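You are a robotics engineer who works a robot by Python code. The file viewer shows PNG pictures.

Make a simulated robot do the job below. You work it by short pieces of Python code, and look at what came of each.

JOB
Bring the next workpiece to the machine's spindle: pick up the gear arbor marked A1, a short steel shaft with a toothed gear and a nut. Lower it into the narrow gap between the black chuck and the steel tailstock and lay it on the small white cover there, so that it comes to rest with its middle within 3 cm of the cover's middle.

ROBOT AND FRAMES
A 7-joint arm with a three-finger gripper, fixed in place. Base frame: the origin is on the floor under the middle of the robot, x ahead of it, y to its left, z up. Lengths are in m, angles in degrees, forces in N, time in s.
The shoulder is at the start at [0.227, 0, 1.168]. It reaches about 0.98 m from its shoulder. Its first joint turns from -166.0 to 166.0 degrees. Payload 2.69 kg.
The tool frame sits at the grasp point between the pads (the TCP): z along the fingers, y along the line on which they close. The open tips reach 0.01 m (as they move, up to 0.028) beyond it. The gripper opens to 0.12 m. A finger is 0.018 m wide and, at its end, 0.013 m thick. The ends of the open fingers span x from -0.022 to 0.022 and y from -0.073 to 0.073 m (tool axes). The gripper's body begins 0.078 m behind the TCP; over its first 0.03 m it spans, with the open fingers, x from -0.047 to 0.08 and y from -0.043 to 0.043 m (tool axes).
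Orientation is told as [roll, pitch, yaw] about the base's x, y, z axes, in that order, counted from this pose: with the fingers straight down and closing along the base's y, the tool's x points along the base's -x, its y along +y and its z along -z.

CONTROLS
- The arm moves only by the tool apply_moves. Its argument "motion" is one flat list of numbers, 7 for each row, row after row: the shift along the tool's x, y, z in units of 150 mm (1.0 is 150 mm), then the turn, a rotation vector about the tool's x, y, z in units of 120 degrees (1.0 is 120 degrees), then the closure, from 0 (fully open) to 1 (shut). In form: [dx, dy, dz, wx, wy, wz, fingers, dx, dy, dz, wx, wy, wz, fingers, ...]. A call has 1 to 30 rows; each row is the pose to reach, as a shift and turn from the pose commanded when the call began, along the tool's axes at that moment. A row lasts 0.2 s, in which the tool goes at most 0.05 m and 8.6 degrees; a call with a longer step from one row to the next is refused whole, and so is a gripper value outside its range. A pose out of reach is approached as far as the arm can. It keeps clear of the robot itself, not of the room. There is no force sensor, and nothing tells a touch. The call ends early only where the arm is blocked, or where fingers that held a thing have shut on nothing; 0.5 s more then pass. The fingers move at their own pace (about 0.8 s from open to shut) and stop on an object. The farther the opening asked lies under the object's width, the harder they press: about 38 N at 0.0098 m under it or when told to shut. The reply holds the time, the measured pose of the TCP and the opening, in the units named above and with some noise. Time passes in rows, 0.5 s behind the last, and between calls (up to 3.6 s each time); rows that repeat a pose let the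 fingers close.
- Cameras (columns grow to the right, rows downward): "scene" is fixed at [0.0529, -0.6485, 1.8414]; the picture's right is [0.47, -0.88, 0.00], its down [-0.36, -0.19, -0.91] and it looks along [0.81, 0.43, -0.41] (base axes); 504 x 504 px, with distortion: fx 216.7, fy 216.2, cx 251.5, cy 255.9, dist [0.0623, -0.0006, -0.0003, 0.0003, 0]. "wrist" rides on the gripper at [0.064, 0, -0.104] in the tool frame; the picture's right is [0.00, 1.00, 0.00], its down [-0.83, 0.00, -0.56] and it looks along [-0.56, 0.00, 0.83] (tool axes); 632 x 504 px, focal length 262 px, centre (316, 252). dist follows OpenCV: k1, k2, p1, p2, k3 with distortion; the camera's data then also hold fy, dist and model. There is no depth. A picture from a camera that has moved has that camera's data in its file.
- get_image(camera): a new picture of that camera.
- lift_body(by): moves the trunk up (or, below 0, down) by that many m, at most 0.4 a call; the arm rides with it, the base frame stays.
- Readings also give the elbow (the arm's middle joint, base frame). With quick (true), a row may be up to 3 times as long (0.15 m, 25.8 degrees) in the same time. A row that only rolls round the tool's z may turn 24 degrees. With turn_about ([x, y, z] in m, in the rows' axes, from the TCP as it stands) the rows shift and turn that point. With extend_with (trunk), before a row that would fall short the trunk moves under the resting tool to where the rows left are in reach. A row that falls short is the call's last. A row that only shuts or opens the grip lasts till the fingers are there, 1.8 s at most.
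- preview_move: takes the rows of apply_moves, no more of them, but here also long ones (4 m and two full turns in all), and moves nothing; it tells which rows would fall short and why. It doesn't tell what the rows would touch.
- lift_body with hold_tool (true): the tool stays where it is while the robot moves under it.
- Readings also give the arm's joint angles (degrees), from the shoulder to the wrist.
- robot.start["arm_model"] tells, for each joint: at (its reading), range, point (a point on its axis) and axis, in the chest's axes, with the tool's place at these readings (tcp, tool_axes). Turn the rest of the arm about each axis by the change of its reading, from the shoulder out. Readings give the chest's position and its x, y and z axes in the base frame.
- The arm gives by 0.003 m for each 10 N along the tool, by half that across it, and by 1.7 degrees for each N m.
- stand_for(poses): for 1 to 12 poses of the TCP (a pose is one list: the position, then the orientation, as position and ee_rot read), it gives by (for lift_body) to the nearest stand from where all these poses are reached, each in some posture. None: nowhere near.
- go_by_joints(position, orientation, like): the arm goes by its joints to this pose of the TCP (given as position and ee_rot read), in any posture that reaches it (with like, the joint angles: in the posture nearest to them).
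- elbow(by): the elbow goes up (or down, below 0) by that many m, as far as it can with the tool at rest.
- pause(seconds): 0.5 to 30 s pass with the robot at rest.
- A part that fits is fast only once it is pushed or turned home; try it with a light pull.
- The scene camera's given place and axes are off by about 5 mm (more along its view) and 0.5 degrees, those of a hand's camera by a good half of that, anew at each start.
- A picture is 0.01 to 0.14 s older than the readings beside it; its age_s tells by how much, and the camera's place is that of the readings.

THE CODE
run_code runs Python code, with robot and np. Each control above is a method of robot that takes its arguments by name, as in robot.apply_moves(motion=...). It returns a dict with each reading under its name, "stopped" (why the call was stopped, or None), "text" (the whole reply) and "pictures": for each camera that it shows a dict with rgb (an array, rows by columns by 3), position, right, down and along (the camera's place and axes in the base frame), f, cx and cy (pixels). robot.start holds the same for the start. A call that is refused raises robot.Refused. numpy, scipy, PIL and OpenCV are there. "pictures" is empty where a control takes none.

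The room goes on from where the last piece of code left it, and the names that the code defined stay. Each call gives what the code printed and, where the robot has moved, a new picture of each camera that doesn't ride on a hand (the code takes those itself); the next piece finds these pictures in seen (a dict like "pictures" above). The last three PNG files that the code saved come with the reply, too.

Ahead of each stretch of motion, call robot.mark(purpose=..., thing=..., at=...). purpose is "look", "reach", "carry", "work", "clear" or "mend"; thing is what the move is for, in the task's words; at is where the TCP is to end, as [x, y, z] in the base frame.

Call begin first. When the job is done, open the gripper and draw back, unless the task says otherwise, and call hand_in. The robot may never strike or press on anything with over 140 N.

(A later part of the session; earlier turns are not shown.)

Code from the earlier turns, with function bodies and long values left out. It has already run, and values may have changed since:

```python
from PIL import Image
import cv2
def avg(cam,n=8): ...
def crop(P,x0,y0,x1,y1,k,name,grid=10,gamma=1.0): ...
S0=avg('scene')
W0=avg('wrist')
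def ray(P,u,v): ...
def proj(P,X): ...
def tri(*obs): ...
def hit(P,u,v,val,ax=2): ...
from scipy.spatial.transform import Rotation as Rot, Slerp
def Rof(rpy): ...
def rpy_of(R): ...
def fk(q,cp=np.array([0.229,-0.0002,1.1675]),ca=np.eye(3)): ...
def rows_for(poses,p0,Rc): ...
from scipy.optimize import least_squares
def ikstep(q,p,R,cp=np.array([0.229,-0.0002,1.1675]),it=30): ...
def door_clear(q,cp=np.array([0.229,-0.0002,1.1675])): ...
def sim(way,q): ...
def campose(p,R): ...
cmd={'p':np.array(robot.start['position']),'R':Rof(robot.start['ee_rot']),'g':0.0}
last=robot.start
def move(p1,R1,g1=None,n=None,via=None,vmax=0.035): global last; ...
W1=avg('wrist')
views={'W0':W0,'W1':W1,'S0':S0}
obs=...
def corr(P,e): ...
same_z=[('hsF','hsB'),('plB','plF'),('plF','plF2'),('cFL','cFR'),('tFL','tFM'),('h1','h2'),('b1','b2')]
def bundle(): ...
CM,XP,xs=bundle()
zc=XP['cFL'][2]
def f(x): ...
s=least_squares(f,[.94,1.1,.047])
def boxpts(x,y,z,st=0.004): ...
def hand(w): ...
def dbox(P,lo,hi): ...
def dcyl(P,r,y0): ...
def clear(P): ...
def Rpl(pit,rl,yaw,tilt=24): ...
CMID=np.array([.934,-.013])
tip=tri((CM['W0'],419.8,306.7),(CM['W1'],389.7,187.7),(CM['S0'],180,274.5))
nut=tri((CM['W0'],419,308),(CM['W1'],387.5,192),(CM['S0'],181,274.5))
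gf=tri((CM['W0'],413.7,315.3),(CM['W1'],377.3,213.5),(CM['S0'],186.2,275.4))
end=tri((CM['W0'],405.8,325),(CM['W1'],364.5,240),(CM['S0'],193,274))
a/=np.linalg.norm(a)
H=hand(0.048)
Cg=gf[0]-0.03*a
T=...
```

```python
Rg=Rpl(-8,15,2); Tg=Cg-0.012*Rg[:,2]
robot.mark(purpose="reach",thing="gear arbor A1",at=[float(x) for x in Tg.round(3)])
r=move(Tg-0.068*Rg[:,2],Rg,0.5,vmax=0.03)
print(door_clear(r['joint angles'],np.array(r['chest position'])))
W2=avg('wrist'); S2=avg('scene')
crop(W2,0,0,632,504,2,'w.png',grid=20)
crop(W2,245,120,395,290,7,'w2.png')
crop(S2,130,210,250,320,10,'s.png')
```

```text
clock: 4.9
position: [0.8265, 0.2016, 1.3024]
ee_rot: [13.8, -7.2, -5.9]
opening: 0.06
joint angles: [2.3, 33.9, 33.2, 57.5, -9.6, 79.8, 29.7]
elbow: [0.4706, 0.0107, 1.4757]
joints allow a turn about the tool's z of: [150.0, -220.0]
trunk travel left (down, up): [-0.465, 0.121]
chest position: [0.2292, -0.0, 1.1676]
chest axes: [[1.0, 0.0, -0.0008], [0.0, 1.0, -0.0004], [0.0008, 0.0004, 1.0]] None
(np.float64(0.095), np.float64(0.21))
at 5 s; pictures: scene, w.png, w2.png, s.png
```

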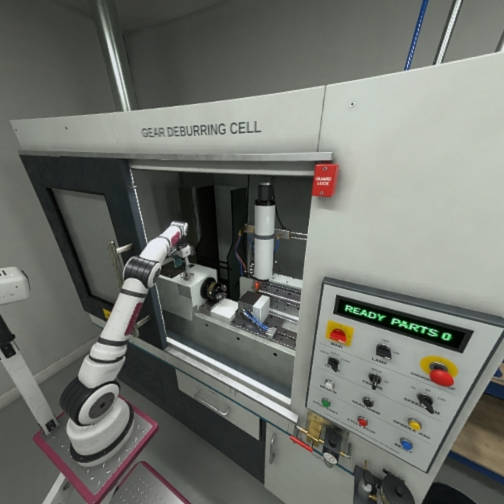

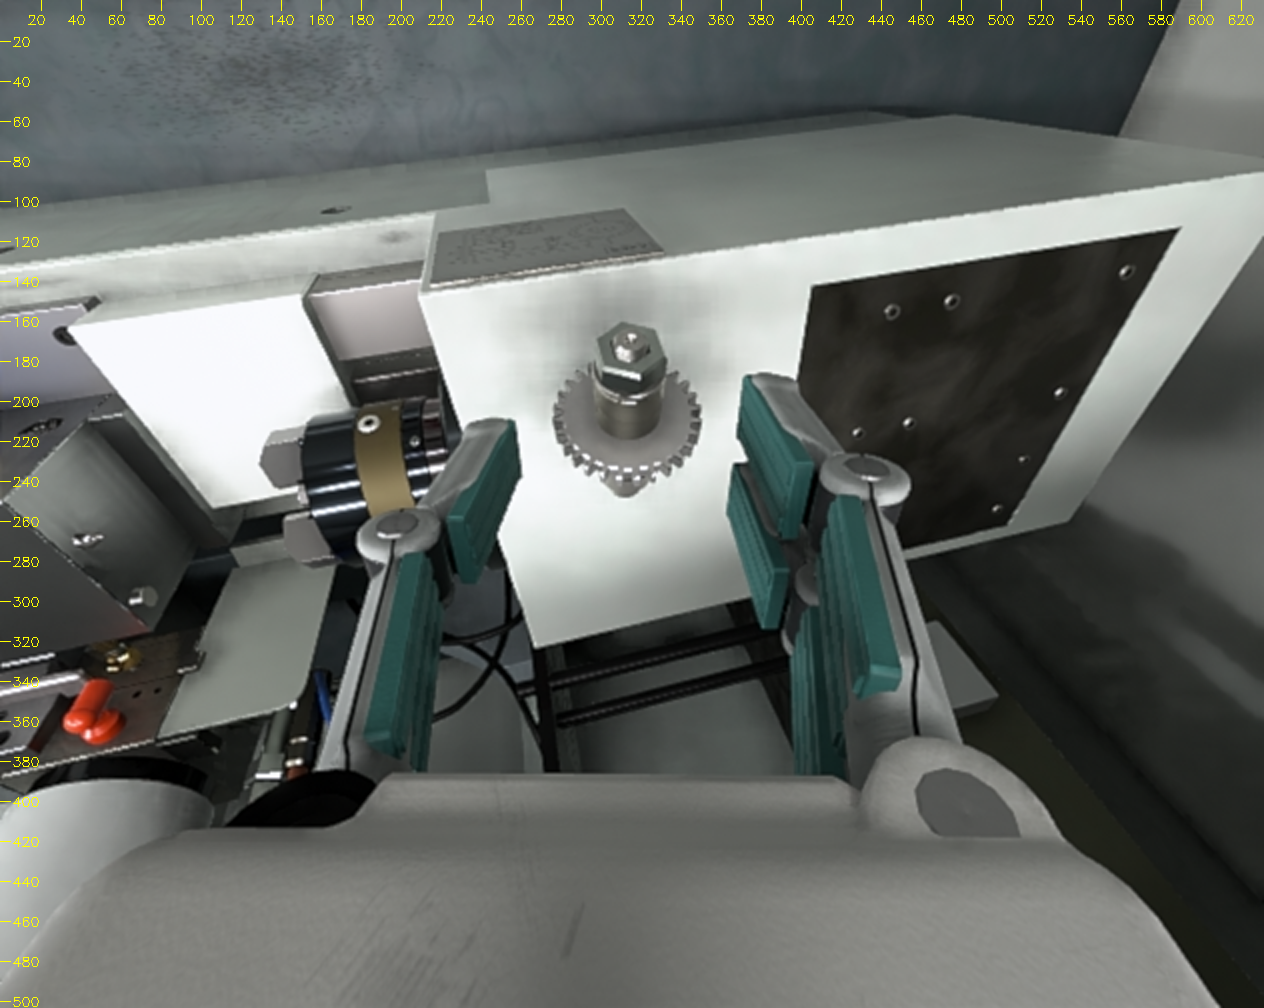

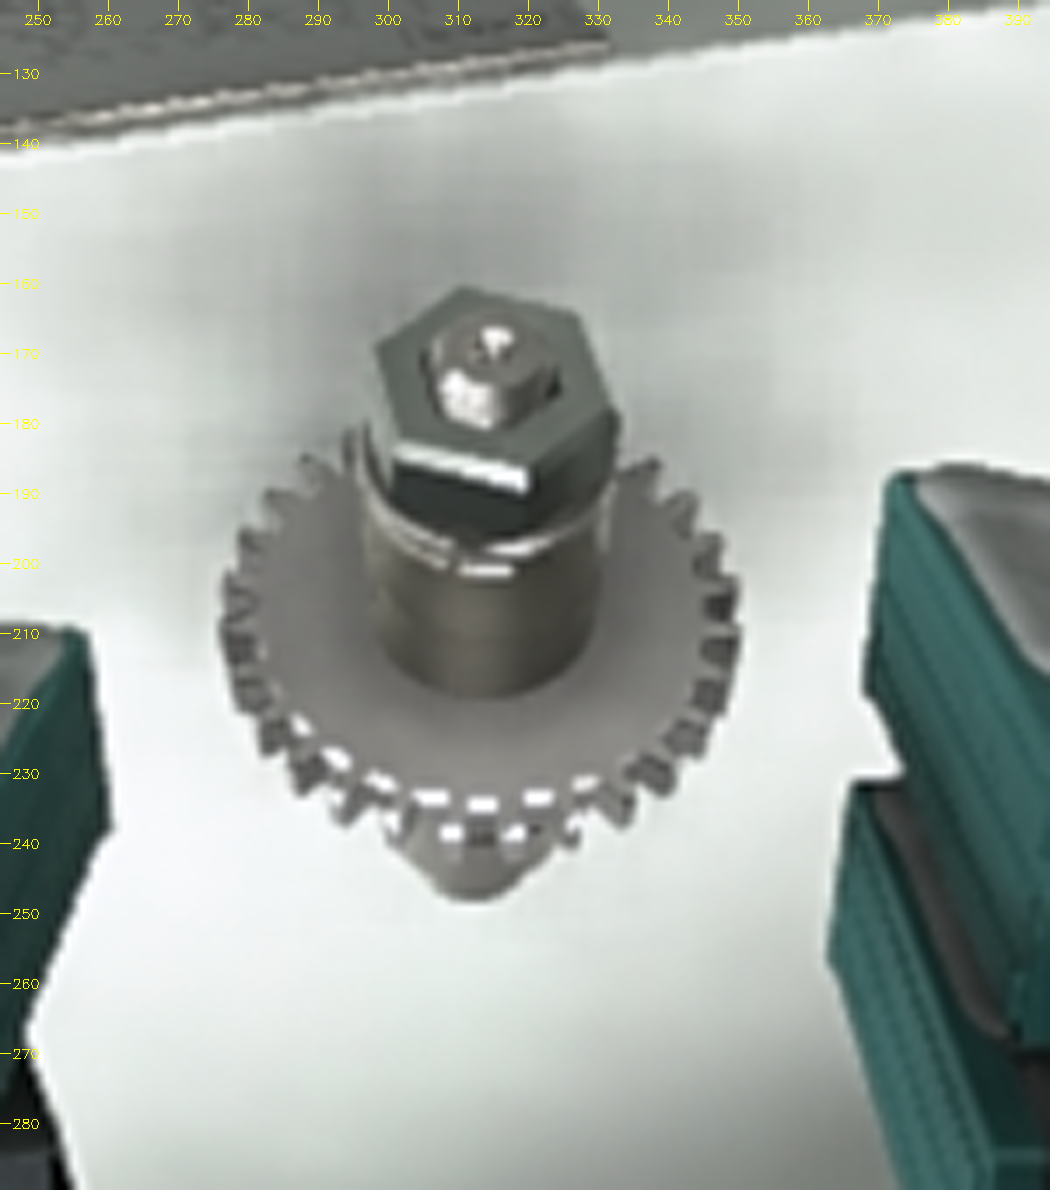

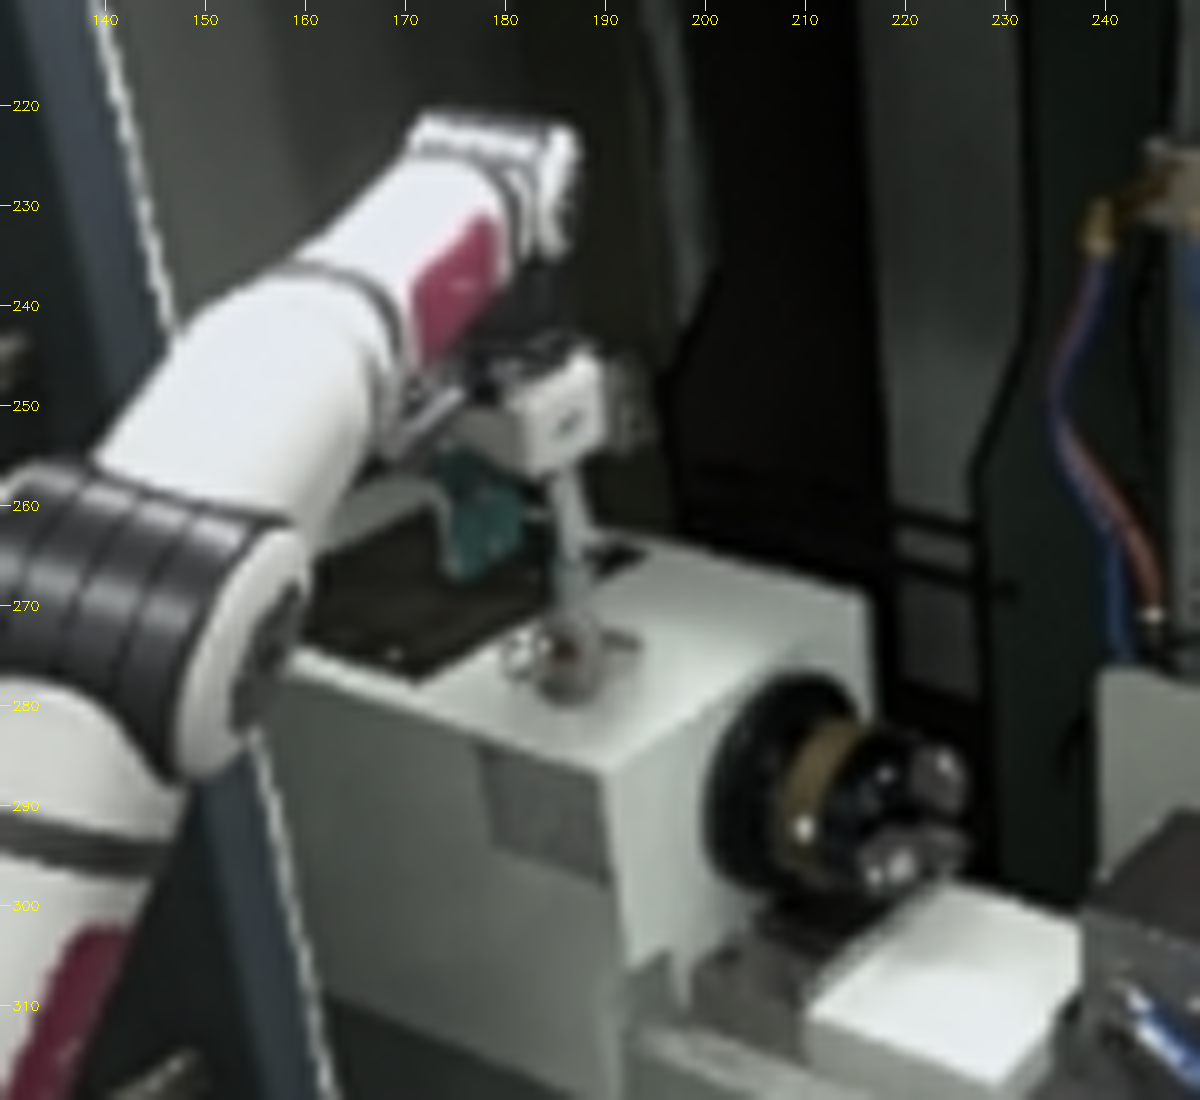

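```python
views['W2']=W2
for n,uv in {'hsF':(209,147),'hsB':(267,323),'plF':(405,142.3),'plF2':(590.5,112.5),'cFL':(150.3,146.3),'cFR':(33.5,163.3),'h2':(167.5,104.3),'scr':(183.7,211.3),'b1':(32.5,167.3)}.items(): obs[n]['W2']=uv
obs['cBR']={'W0':(285.5,299.5),'W2':(106,253.3)}; same_z.append(('cFR','cBR'))
obs['p1']={'W1':(479.3,175.8),'W2':(445.7,155.3)}
obs['p2']={'W1':(503.7,172.5),'W2':(475.5,150.2)}
obs['p3']={'W1':(575,162.3),'W2':(563,135.5)}
obs['tip']={'W1':(389.7,187.7),'W2':(314.7,169)}
obs['n1']={'W1':(383,180.3),'W2':(310.8,160.5)}
obs['n2']={'W1':(396.2,184),'W2':(327,164.3)}
obs['n3']={'W1':(401.5,196),'W2':(332.5,177.8)}
obs['n6']={'W1':(373.5,188),'W2':(298,169.3)}
CM,XP,xs=bundle()
print(np.linalg.norm(XP['n3']-XP['n6']),(XP['n3']+XP['n6'])/2)
crop(W2,0,135,240,335,6,'w.png',gamma=.8)
```

```text
cost 19.565874510457984 wrist [ 0.0006  0.0004 -0.0006  0.0006 -0.001  -0.0009] scene [ 0.0017 -0.0002 -0.0036  0.0044 -0.0011 -0.0017]
hsF [0.817  0.148  1.1791] [0.0037 0.0032 0.0044]
hsB [1.0571 0.147  1.1793] [0.0051 0.0034 0.0045]
plB [1.0389 0.31   1.1846] [0.0064 0.0045 0.0055]
plF [0.8352 0.3093 1.1846] [0.004  0.0041 0.0055]
plF2 [0.8349 0.5029 1.1847] [0.0043 0.0073 0.0055]
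cFL [0.8575 0.0528 1.0202] [0.004  0.0035 0.0049]
cFR [ 0.858  -0.0807  1.02  ] [0.0041 0.0037 0.0049]
tFL [ 0.9132 -0.104   1.1119] [0.0041 0.0035 0.0047]
tFM [ 0.9114 -0.2     1.1119] [0.0042 0.0038 0.0047]
h1 [ 0.8309 -0.1517  0.9285] [0.0044 0.004  0.0054]
h2 [0.8313 0.068  0.9286] [0.0042 0.0037 0.0054]
scr [0.9063 0.0854 1.1082] [0.0041 0.0034 0.0049]
b1 [ 0.8698 -0.102   0.9958] [0.0042 0.0037 0.0051]
b2 [ 0.8697 -0.1668  0.9958] [0.0043 0.0038 0.0051]
b3 [0.8818 0.1305 1.0186] [0.0046 0.0036 0.0063]
cBR [ 1.0042 -0.0814  1.0202] [0.0046 0.0038 0.005 ]
p1 [0.8568 0.3587 1.1786] [0.0049 0.0061 0.007 ]
p2 [0.8557 0.3891 1.1807] [0.0052 0.0075 0.0076]
p3 [0.859  0.4987 1.1745] [0.0064 0.0142 0.0101]
tip [0.8256 0.2186 1.228 ] [0.0038 0.0033 0.0047]
n1 [0.8268 0.2196 1.2109] [0.0038 0.0033 0.0049]
n2 [0.8281 0.2297 1.2186] [0.0039 0.0034 0.0049]
n3 [0.8326 0.2298 1.232 ] [0.0039 0.0034 0.0048]
n6 [0.8299 0.2087 1.2158] [0.0039 0.0033 0.0048]
0.02674115789671564 [0.8312 0.2192 1.2239]
at 5 s; pictures: w.png
```

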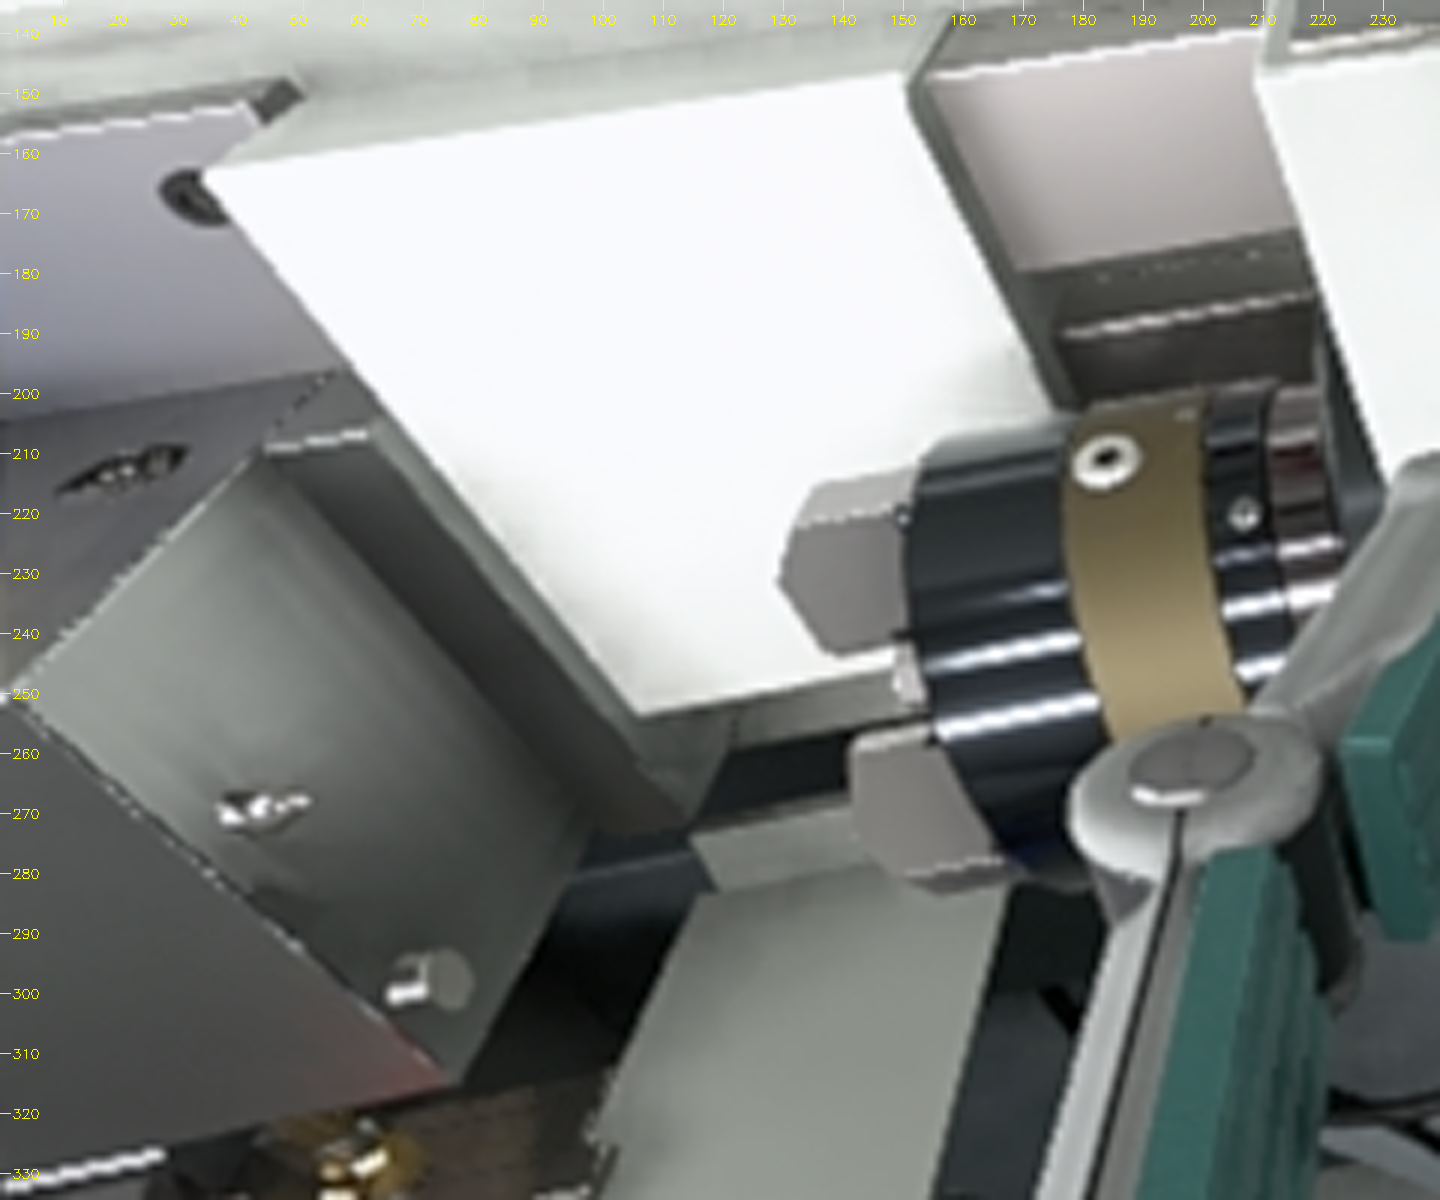

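```python
def frame(t,y):
    a=np.array([-np.cos(t)*np.cos(y),-np.cos(t)*np.sin(y),np.sin(t)]); b=np.array([-np.sin(y),np.cos(y),0]); return a,b,np.cross(b,a)
def circ(c,t,y,s,r,n=360,ph=0):
    a,b,u=frame(t,y); th=ph+np.arange(n)*2*np.pi/n
    return c+s*a+r*(np.outer(np.cos(th),b)+np.outer(np.sin(th),u))
D={'W2':dict(hexv=[(310.8,160.5),(327,164.3),(332.5,177.8),(319.8,186.7),(301.5,182.7),(298,169.3)],
   gear=[(276,209),(276.5,202),(279,195.5),(282.7,189.7),(288,184.7),(338,184.7),(343.3,190),(347.3,196),(350,202.5),(350.5,209.5),(313.3,237.5)],
   slv=[(299.5,211),(305,217),(314,219.3),(323,217),(328.5,211)],tip=(314.7,169)),
 'W1':dict(hexv=[(383,180.3),(396.2,184),(401.5,196),(392.3,202),(378.3,197.7),(373.5,188)],
   gear=[(403,207),(405.3,212),(406,218),(405.3,223.5),(365.5,190.5),(360.5,192.7)],
   slv=[(364.5,211),(367,219),(372,223),(378,224.5),(385,222.5)],tip=(389.7,187.7)),
 'W0':dict(hexv=[],gear=[(427.5,314),(428.3,319),(427,323)],slv=[(407.5,314),(409.5,319),(414,321)],tip=(419.8,306.9))}
def f(x):
    c=x[:3];t,y,rg,rs,sn,rn,ph,st=x[3:];r=[]
    for v,d in D.items():
        for key,pts,w in(('hexv',circ(c,t,y,sn,rn,6,ph),.5),('gear',circ(c,t,y,0,rg,1440),.7),('slv',circ(c,t,y,0,rs,720),.5)):
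            p=proj(CM[v],pts)
            for q in d[key]:
                i=np.linalg.norm(p-q,axis=1).argmin()
                if key=='hexv': r+=list((p[i]-q)/w)
                else:
                    tg=p[(i+1)%len(p)]-p[i-1]; tg/=np.linalg.norm(tg); e=p[i]-q; r.append((tg[0]*e[1]-tg[1]*e[0])/w)
        r+=list((proj(CM[v],c+st*frame(t,y)[0])[0]-d['tip'])/.7)
    r+=list((proj(CM['S0'],c)[0]-[186.2,275.4])/.6)
    r.append((c[2]-0.008*np.sin(t)-rg*np.cos(t)-1.179)/.003)
    return np.array(r)
s=least_squares(f,[.869,.221,1.209,.33,.03,.03,.0125,.042,.0133,np.radians(30),.049],x_scale=[.001]*3+[.02,.02,.001,.001,.001,.001,.05,.001],loss='soft_l1')
A=s.x;print(s.cost,A,np.degrees(A[3:5]))
def overlay(P,cam,x0,y0,x1,y1,k,name,c,t,y,extra=None):
    im=crop(P,x0,y0,x1,y1,k,name)
    L=[circ(c,t,y,0,A[5],60),circ(c,t,y,-.008,A[5],60),circ(c,t,y,0,A[6],40),circ(c,t,y,A[7],A[8],6,A[9]),circ(c,t,y,.030,.0138,40),circ(c,t,y,-.065,.008,30)]+(extra or [])
    for pts in L:
        p=((proj(cam,pts)-[x0,y0]+.5)*k).astype(np.int32); cv2.polylines(im,[p],True,(255,0,0),1)
    Image.fromarray(im).save(name)
overlay(W2,CM['W2'],260,145,370,260,9,'w.png',A[:3],*A[3:5])
overlay(W1,CM['W1'],335,170,415,255,12,'w2.png',A[:3],*A[3:5])
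overlay(S0,CM['S0'],170,262,204,290,30,'s.png',A[:3],*A[3:5])
```

```text
9.0770562731606 [ 0.8654  0.219   1.2104  0.3728 -0.0098  0.031   0.0134  0.037   0.0128  0.5089  0.0415] [21.3608 -0.5589]
at 5 s; pictures: w.png, w2.png, s.png
```

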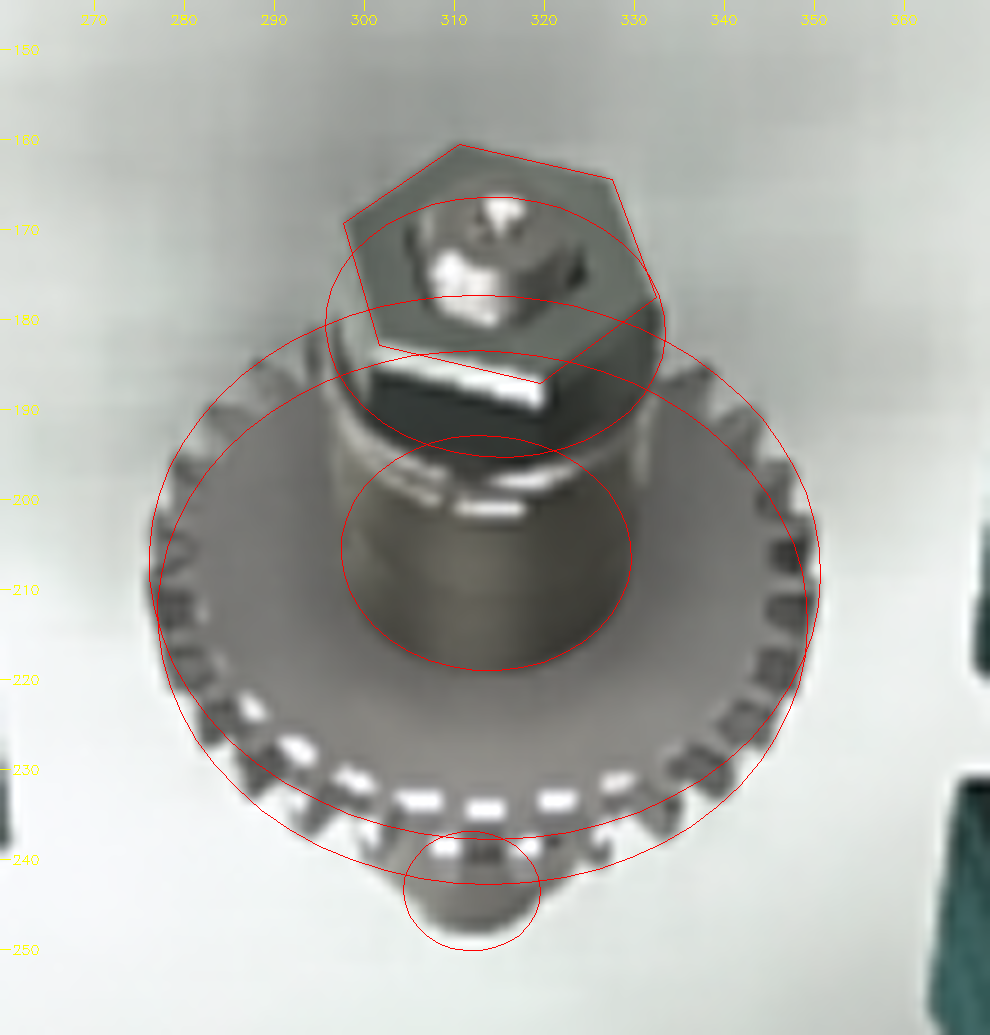

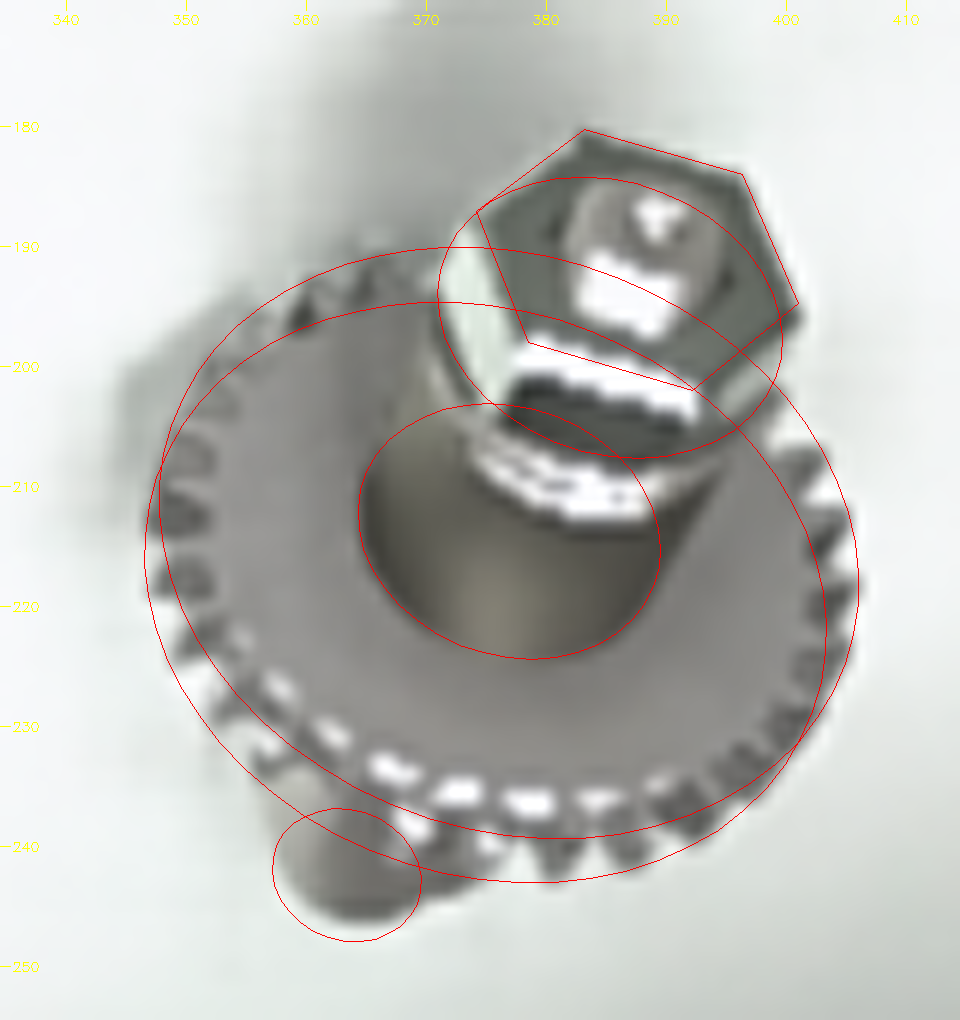

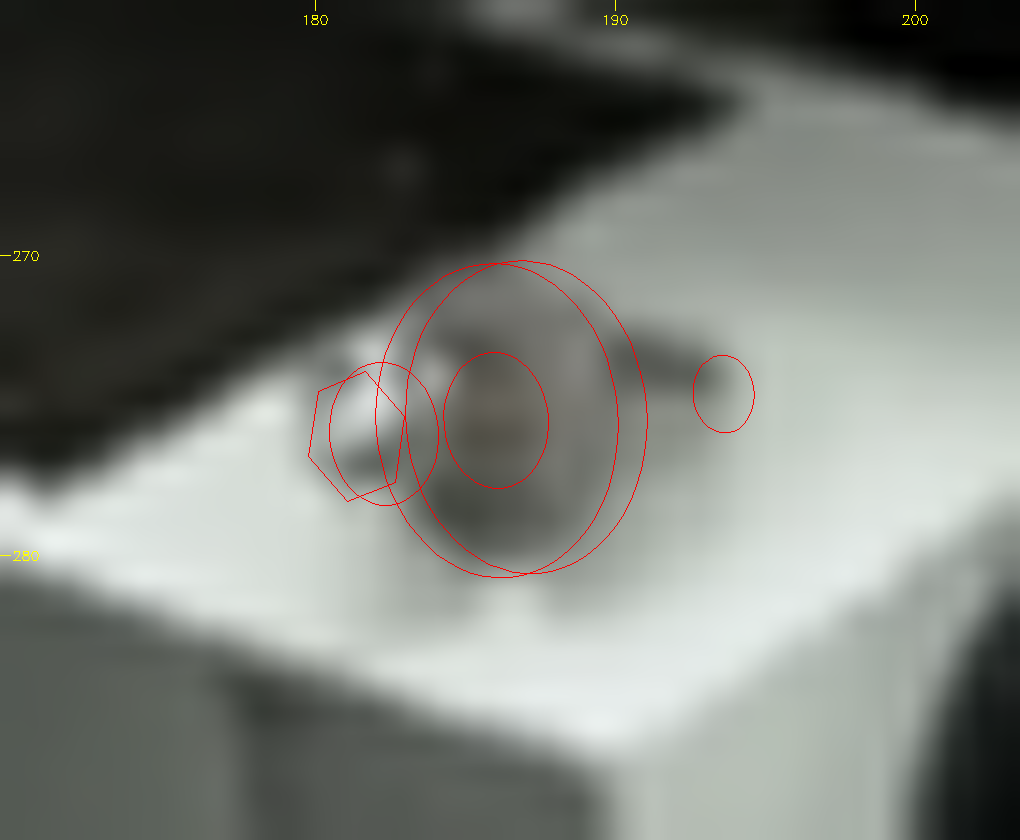

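```python
a=crop(W1,110,205,220,335,7,'t.png');b=crop(W1,410,190,530,360,7,'t.png')
def hs(*ims):
    h=max(i.shape[0] for i in ims); return np.hstack([np.pad(i,((0,h-i.shape[0]),(0,4),(0,0))) for i in ims])
Image.fromarray(hs(a,b)).save('w.png')
a=crop(W2,205,195,275,300,9,'t.png');b=crop(W2,350,175,425,325,9,'t.png')
Image.fromarray(hs(a,b)).save('w2.png')
import os; os.remove('t.png')
```

```text
at 5 s; pictures: w.png, w2.png
```

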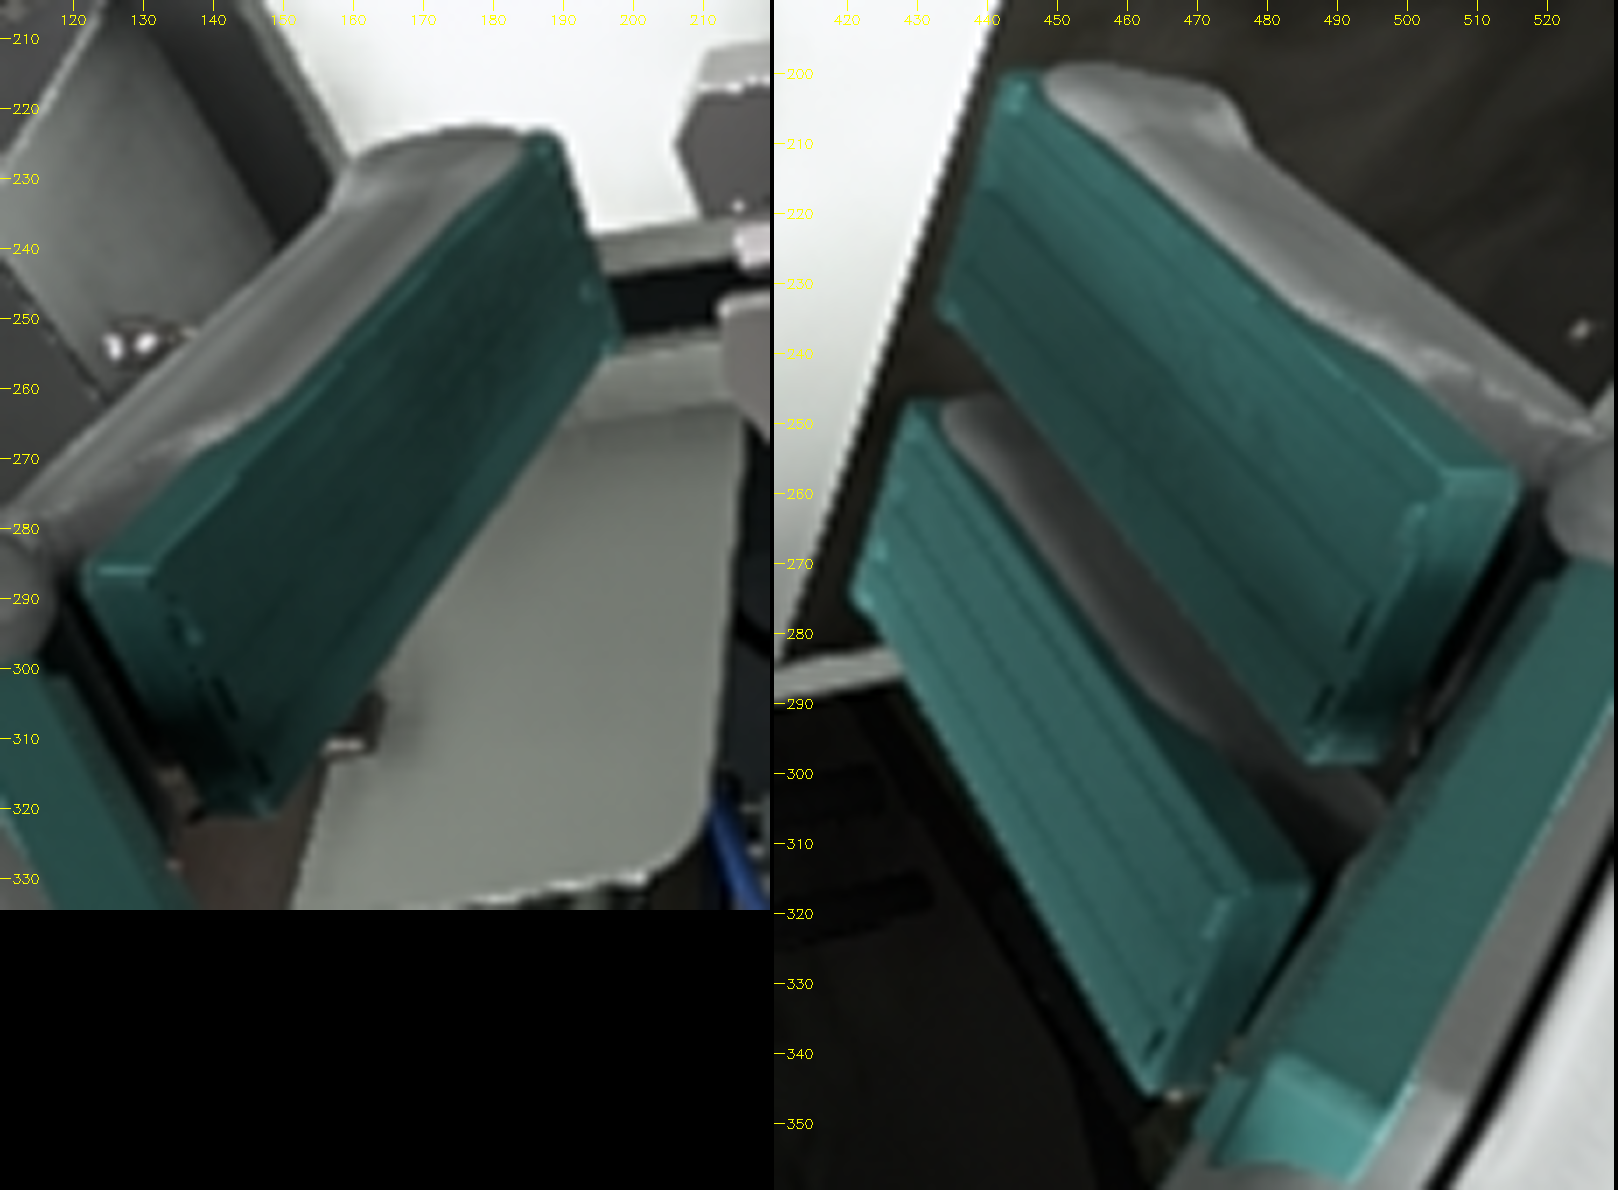

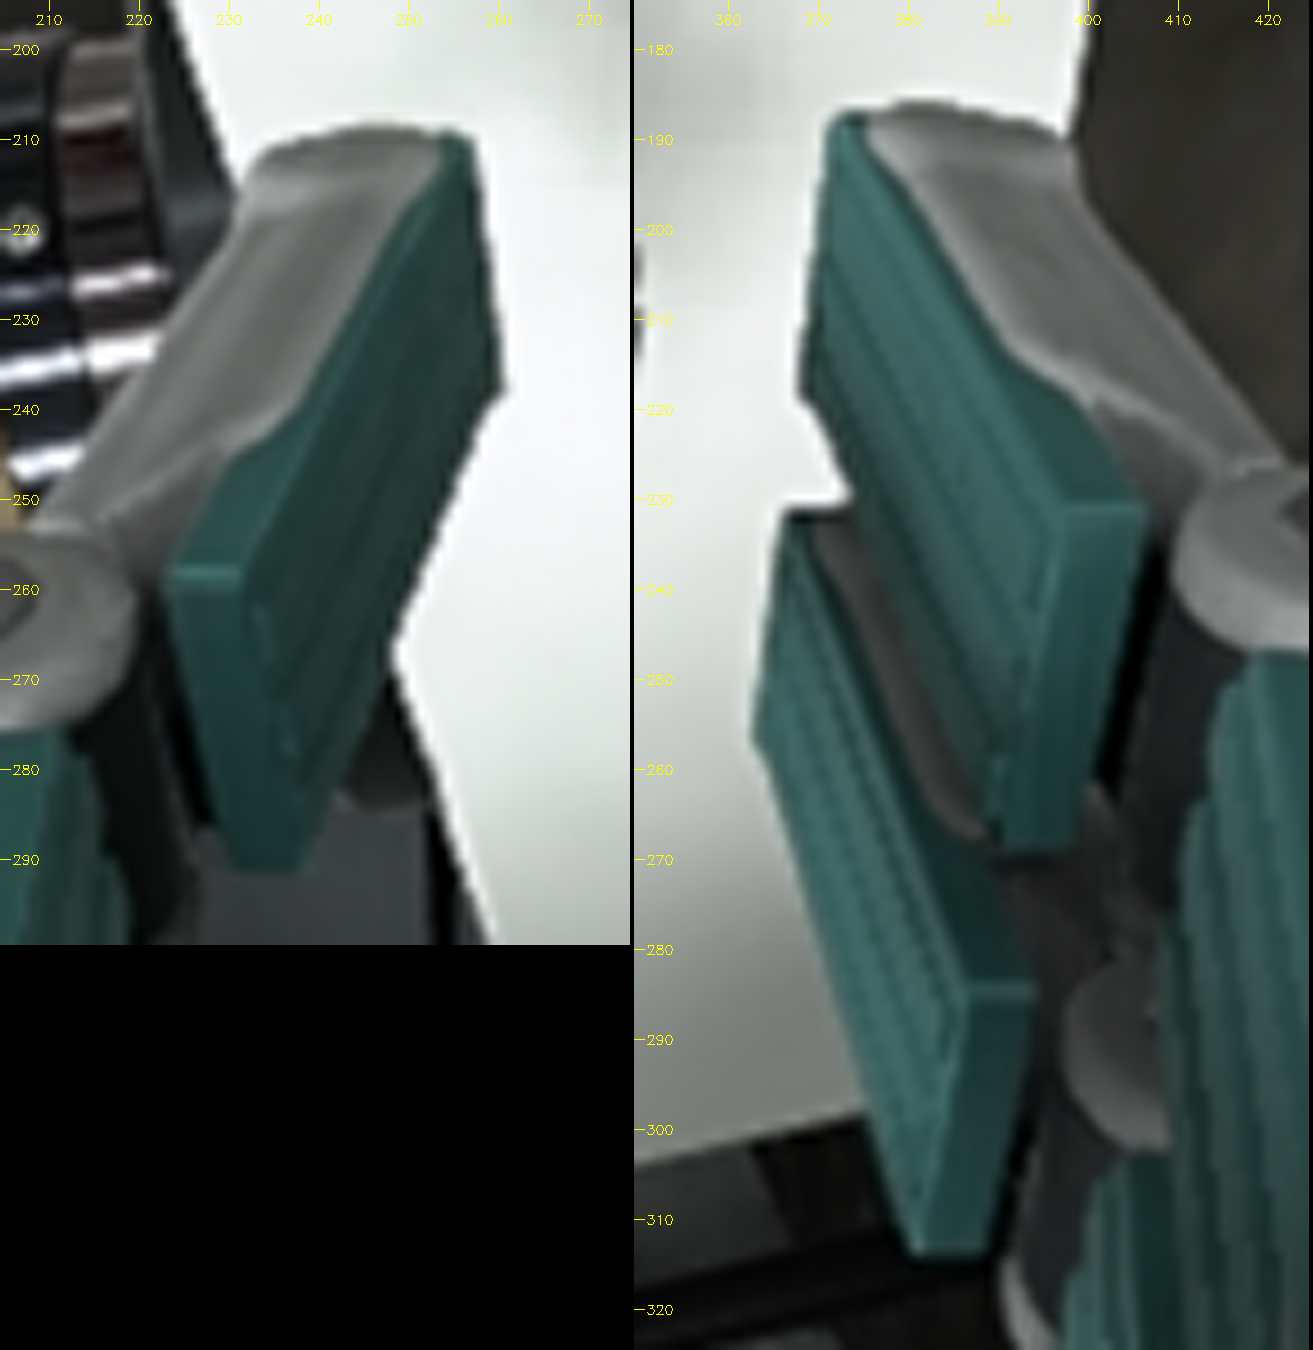

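```python
TC=campose([0,0,0],np.eye(3))
# (view, side, finger centre sign, edge sign, tip?, u, v)
FO=[(0,-1,0,1,1,189,223.3),(0,-1,0,-1,1,198.3,254),(0,-1,0,1,0,131,286),(0,-1,0,-1,0,148,320.5),
(0,1,1,1,1,442,200),(0,1,1,-1,1,432.5,234),(0,1,1,1,0,504.5,257.3),(0,1,1,-1,0,486,298.7),
(0,1,-1,1,1,428.5,247),(0,1,-1,-1,1,420.3,274.5),(0,1,-1,1,0,477,315.7),(0,1,-1,-1,0,463,346),
(1,-1,0,1,1,257,209.5),(1,-1,0,-1,1,260.7,238),(1,-1,0,1,0,231.3,258.3),(1,-1,0,-1,0,237.5,291.2),
(1,1,1,1,1,371.3,187.3),(1,1,1,-1,1,367.8,218.7),(1,1,1,1,0,397.5,231),(1,1,1,-1,0,390,269),
(1,1,-1,1,1,366,231.3),(1,1,-1,-1,1,362.7,256.7),(1,1,-1,1,0,386.7,284.3),(1,1,-1,-1,0,380.3,314)]
def fres(e,z):
    cam=corr(TC,e); zt=z[:2];hw=z[2:4];L,fw,fc,tl=z[4:8];r=[]
    for v,sd,c,ed,tp,u,w in FO:
        r+=list((proj(cam,np.array([c*fc+ed*fw,sd*(hw[v]+(0 if tp else tl)),zt[v]-(0 if tp else L)]))[0]-[u,w])/.6)
    r+=[(zt[0]-.01)/.0007,(hw[0]-.06)/.0005,(hw[1]-.03)/.0005,(hw[0]-hw[1]-.03)/.0002,(fw-.009)/.0005,(fc+fw-.022)/.0005,tl/.001]
    return r
z0=[.01,.026,.06,.03,.038,.009,.013,0]
s=least_squares(lambda x:np.r_[fres(x[:6],x[6:]),x[:6]/[.003,.003,.004,.005,.005,.005]],np.r_[np.zeros(6),z0],x_scale=.001)
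print(s.cost,s.x,np.sqrt(np.diag(np.linalg.inv(s.jac.T@s.jac))),s.fun.round(1),sep='\n')
Rm=Rof(last['ee_rot']); print(Rm.T@(W2['position']-last['position']),Rm.T@W2['along'])
```

```text
15.682517959048798
[ 0.0019 -0.0034 -0.0031  0.0057  0.0002 -0.0074  0.01    0.0269  0.0602  0.0303  0.0464  0.0088  0.013   0.0016]
[0.0004 0.0006 0.0009 0.0033 0.0026 0.0011 0.0007 0.0007 0.0003 0.0002 0.0004 0.0001 0.0001 0.0002]
[ 1.2  0.4  0.2 -0.9 -1.1 -0.2  0.4  1.3  0.4  0.8  0.2 -0.5  1.7  0.3 -1.3 -0.2  0.1  1.1  0.9 -0.1  0.2 -1.2 -1.5 -1.   0.2  0.2  0.  -0.5 -0.7  0.1  0.7
  0.9  0.3  0.1 -0.4 -0.7 -0.2 -0.3 -0.6 -0.  -0.2  0.1 -0.   0.2 -0.3  0.4  0.4 -0.3 -0.   0.4  0.7 -0.7 -0.3 -0.4  1.6  0.6 -1.1 -0.8  1.1  0.  -1.5]
[ 0.0641 -0.001  -0.1035] [-0.5578  0.0024  0.8299]
at 5 s; pictures: none, as the robot has not moved
```

```python
zf=s.x[6:].copy(); ef=s.x[:6].copy()
def bundle():
    names=list(obs); X0=[tri(*[(views[v],*uv) for v,uv in obs[n].items()])[0] for n in names]
    wv=[v for v in views if v[0]=='W']
    def cams(x):
        c={v:corr(views[v],x[:6]+x[20+6*i:26+6*i]) for i,v in enumerate(wv)}; c['S0']=corr(S0,x[6:12]); return c
    o=20+6*len(wv)
    def f(x):
        c=cams(x); X=dict(zip(names,x[o:].reshape(-1,3))); r=fres(x[:6],x[12:20])
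        for n in names:
            for v,uv in obs[n].items(): r+=list((proj(c[v],X[n])[0]-uv)/0.5)
        for a,b in same_z: r.append((X[a][2]-X[b][2])/0.001)
        r+=list(x[:6]/[.003,.003,.004,.005,.005,.005])+list(x[6:12]/[.005,.005,.008,.009,.009,.009])
        for i in range(len(wv)): r+=list(x[20+6*i:26+6*i]/[.001,.001,.001,.002,.002,.002])
        return np.array(r)
    s=least_squares(f,np.r_[ef,np.zeros(6),zf,np.zeros(o-20),np.ravel(X0)],x_scale=0.003,loss='soft_l1')
    sd=np.sqrt(np.diag(np.linalg.inv(s.jac.T@s.jac)))
    print('cost',s.cost,'wrist',s.x[:6],'scene',s.x[6:12],s.x[12:20])
    X=dict(zip(names,s.x[o:].reshape(-1,3)))
    for n,d in zip(names,sd[o:].reshape(-1,3)): print(n,X[n],d)
    return cams(s.x),X,s.x
same_z+= [('plF','p1'),('p1','p2'),('p2','p3')]
CM,XP,xs=bundle()
farb=f
s=least_squares(farb,A,x_scale=[.001]*3+[.02,.02,.001,.001,.001,.001,.05,.001],loss='soft_l1'); A=s.x;print(s.cost,A,np.degrees(A[3:5]),s.fun[-3:])
```

```text
cost 33.70621040499665 wrist [ 0.002  -0.0039 -0.003   0.0027 -0.0005 -0.0071] scene [ 0.0013 -0.0002 -0.0047  0.0031 -0.0044 -0.0056] [0.01   0.0268 0.0602 0.0303 0.0462 0.0089 0.013  0.0017]
hsF [0.8119 0.1496 1.1778] [0.0015 0.001  0.0024]
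hsB [1.052  0.1499 1.178 ] [0.0035 0.0014 0.0025]
plB [1.035  0.3139 1.1814] [0.0053 0.0032 0.0039]
plF [0.83   0.3121 1.1814] [0.0021 0.0027 0.0039]
plF2 [0.8284 0.5059 1.1816] [0.0023 0.0062 0.004 ]
cFL [0.8527 0.054  1.0195] [0.0019 0.0014 0.0029]
cFR [ 0.854  -0.0796  1.0193] [0.0019 0.0017 0.0028]
tFL [ 0.9093 -0.1022  1.1116] [0.0021 0.0017 0.0025]
tFM [ 0.908  -0.1985  1.1116] [0.0021 0.0021 0.0025]
h1 [ 0.8271 -0.151   0.928 ] [0.0022 0.0021 0.0034]
h2 [0.8262 0.0689 0.928 ] [0.0021 0.0015 0.0034]
scr [0.9015 0.0872 1.1072] [0.0021 0.0013 0.003 ]
b1 [ 0.8658 -0.1008  0.9954] [0.002  0.0018 0.0029]
b2 [ 0.866  -0.1657  0.9954] [0.0021 0.002  0.003 ]
b3 [0.8767 0.132  1.0171] [0.0029 0.0015 0.0049]
cBR [ 1.0002 -0.0795  1.0195] [0.0027 0.0021 0.0029]
p1 [0.8483 0.3568 1.1811] [0.0025 0.0035 0.0039]
p2 [0.8481 0.3887 1.181 ] [0.0025 0.0041 0.004 ]
p3 [0.8474 0.4879 1.1809] [0.0027 0.0061 0.0042]
tip [0.8201 0.2204 1.2269] [0.0018 0.0013 0.003 ]
n1 [0.8213 0.2213 1.2099] [0.0018 0.0013 0.0032]
n2 [0.8225 0.2314 1.2175] [0.0019 0.0015 0.0032]
n3 [0.827  0.2316 1.2309] [0.002  0.0015 0.0031]
n6 [0.8245 0.2104 1.2148] [0.0019 0.0012 0.0032]
9.114595449611356 [ 0.8598  0.2209  1.2093  0.374  -0.0058  0.0309  0.0134  0.037   0.0128  0.5053  0.0414] [21.4265 -0.3348] [-0.3778  0.095  -0.469 ]
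at 5 s; pictures: none, as the robot has not moved
```

```python
aN=frame(A[3],A[4])[0]
Rg=Rpl(-5,15,0,tilt=22); Tg=A[:3]+0.0278*aN-0.014*Rg[:,2]
print(Tg,rpy_of(Rg),'finger-gear gap',((hand(0.05)@Rg.T+Tg-A[:3])@aN)[hand(0.05)[:,2]>-.03].min(),clear(hand(0.055)@Rg.T+Tg))
print('cmd vs measured',cmd['p'],last['position'])
robot.mark(purpose="reach",thing="gear arbor A1",at=[float(x) for x in Tg.round(3)])
r=move(Tg+[0.0005,-0.0005,0],Rg,0.58,vmax=0.022)
print(door_clear(r['joint angles'],np.array(r['chest position'])))
W3=avg('wrist'); C3=corr(W3,xs[:6])
crop(W3,0,0,632,504,2,'w.png',grid=20)
overlay(W3,C3,230,160,410,330,6,'w2.png',A[:3],*A[3:5])
```

```text
[0.8326 0.2178 1.233 ] [13.9226 -4.1756 -6.766 ] finger-gear gap 0.0021757176225015084 {'chuck': np.float64(0.07685183262159488), 'tail': np.float64(0.30577375540479246), 'cover': np.float64(0.219543150326492), 'head': np.float64(0.01420526340229289)}
cmd vs measured [0.828  0.2008 1.3009] [0.8265, 0.2016, 1.3024]
clock: 6.2
position: [0.8305, 0.2176, 1.2348]
ee_rot: [13.8, -4.3, -6.9]
opening: 0.0507
joint angles: [1.3, 37.0, 32.0, 63.3, -9.2, 73.3, 31.6]
elbow: [0.4904, 0.0152, 1.4615]
joints allow a turn about the tool's z of: [150.0, -230.0]
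trunk travel left (down, up): [-0.465, 0.121]
chest position: [0.2293, -0.0, 1.1676]
chest axes: [[1.0, 0.0, -0.0008], [0.0, 1.0, -0.0004], [0.0008, 0.0004, 1.0]] None
(np.float64(0.092), np.float64(0.21))
at 6 s; pictures: scene, w.png, w2.png
```

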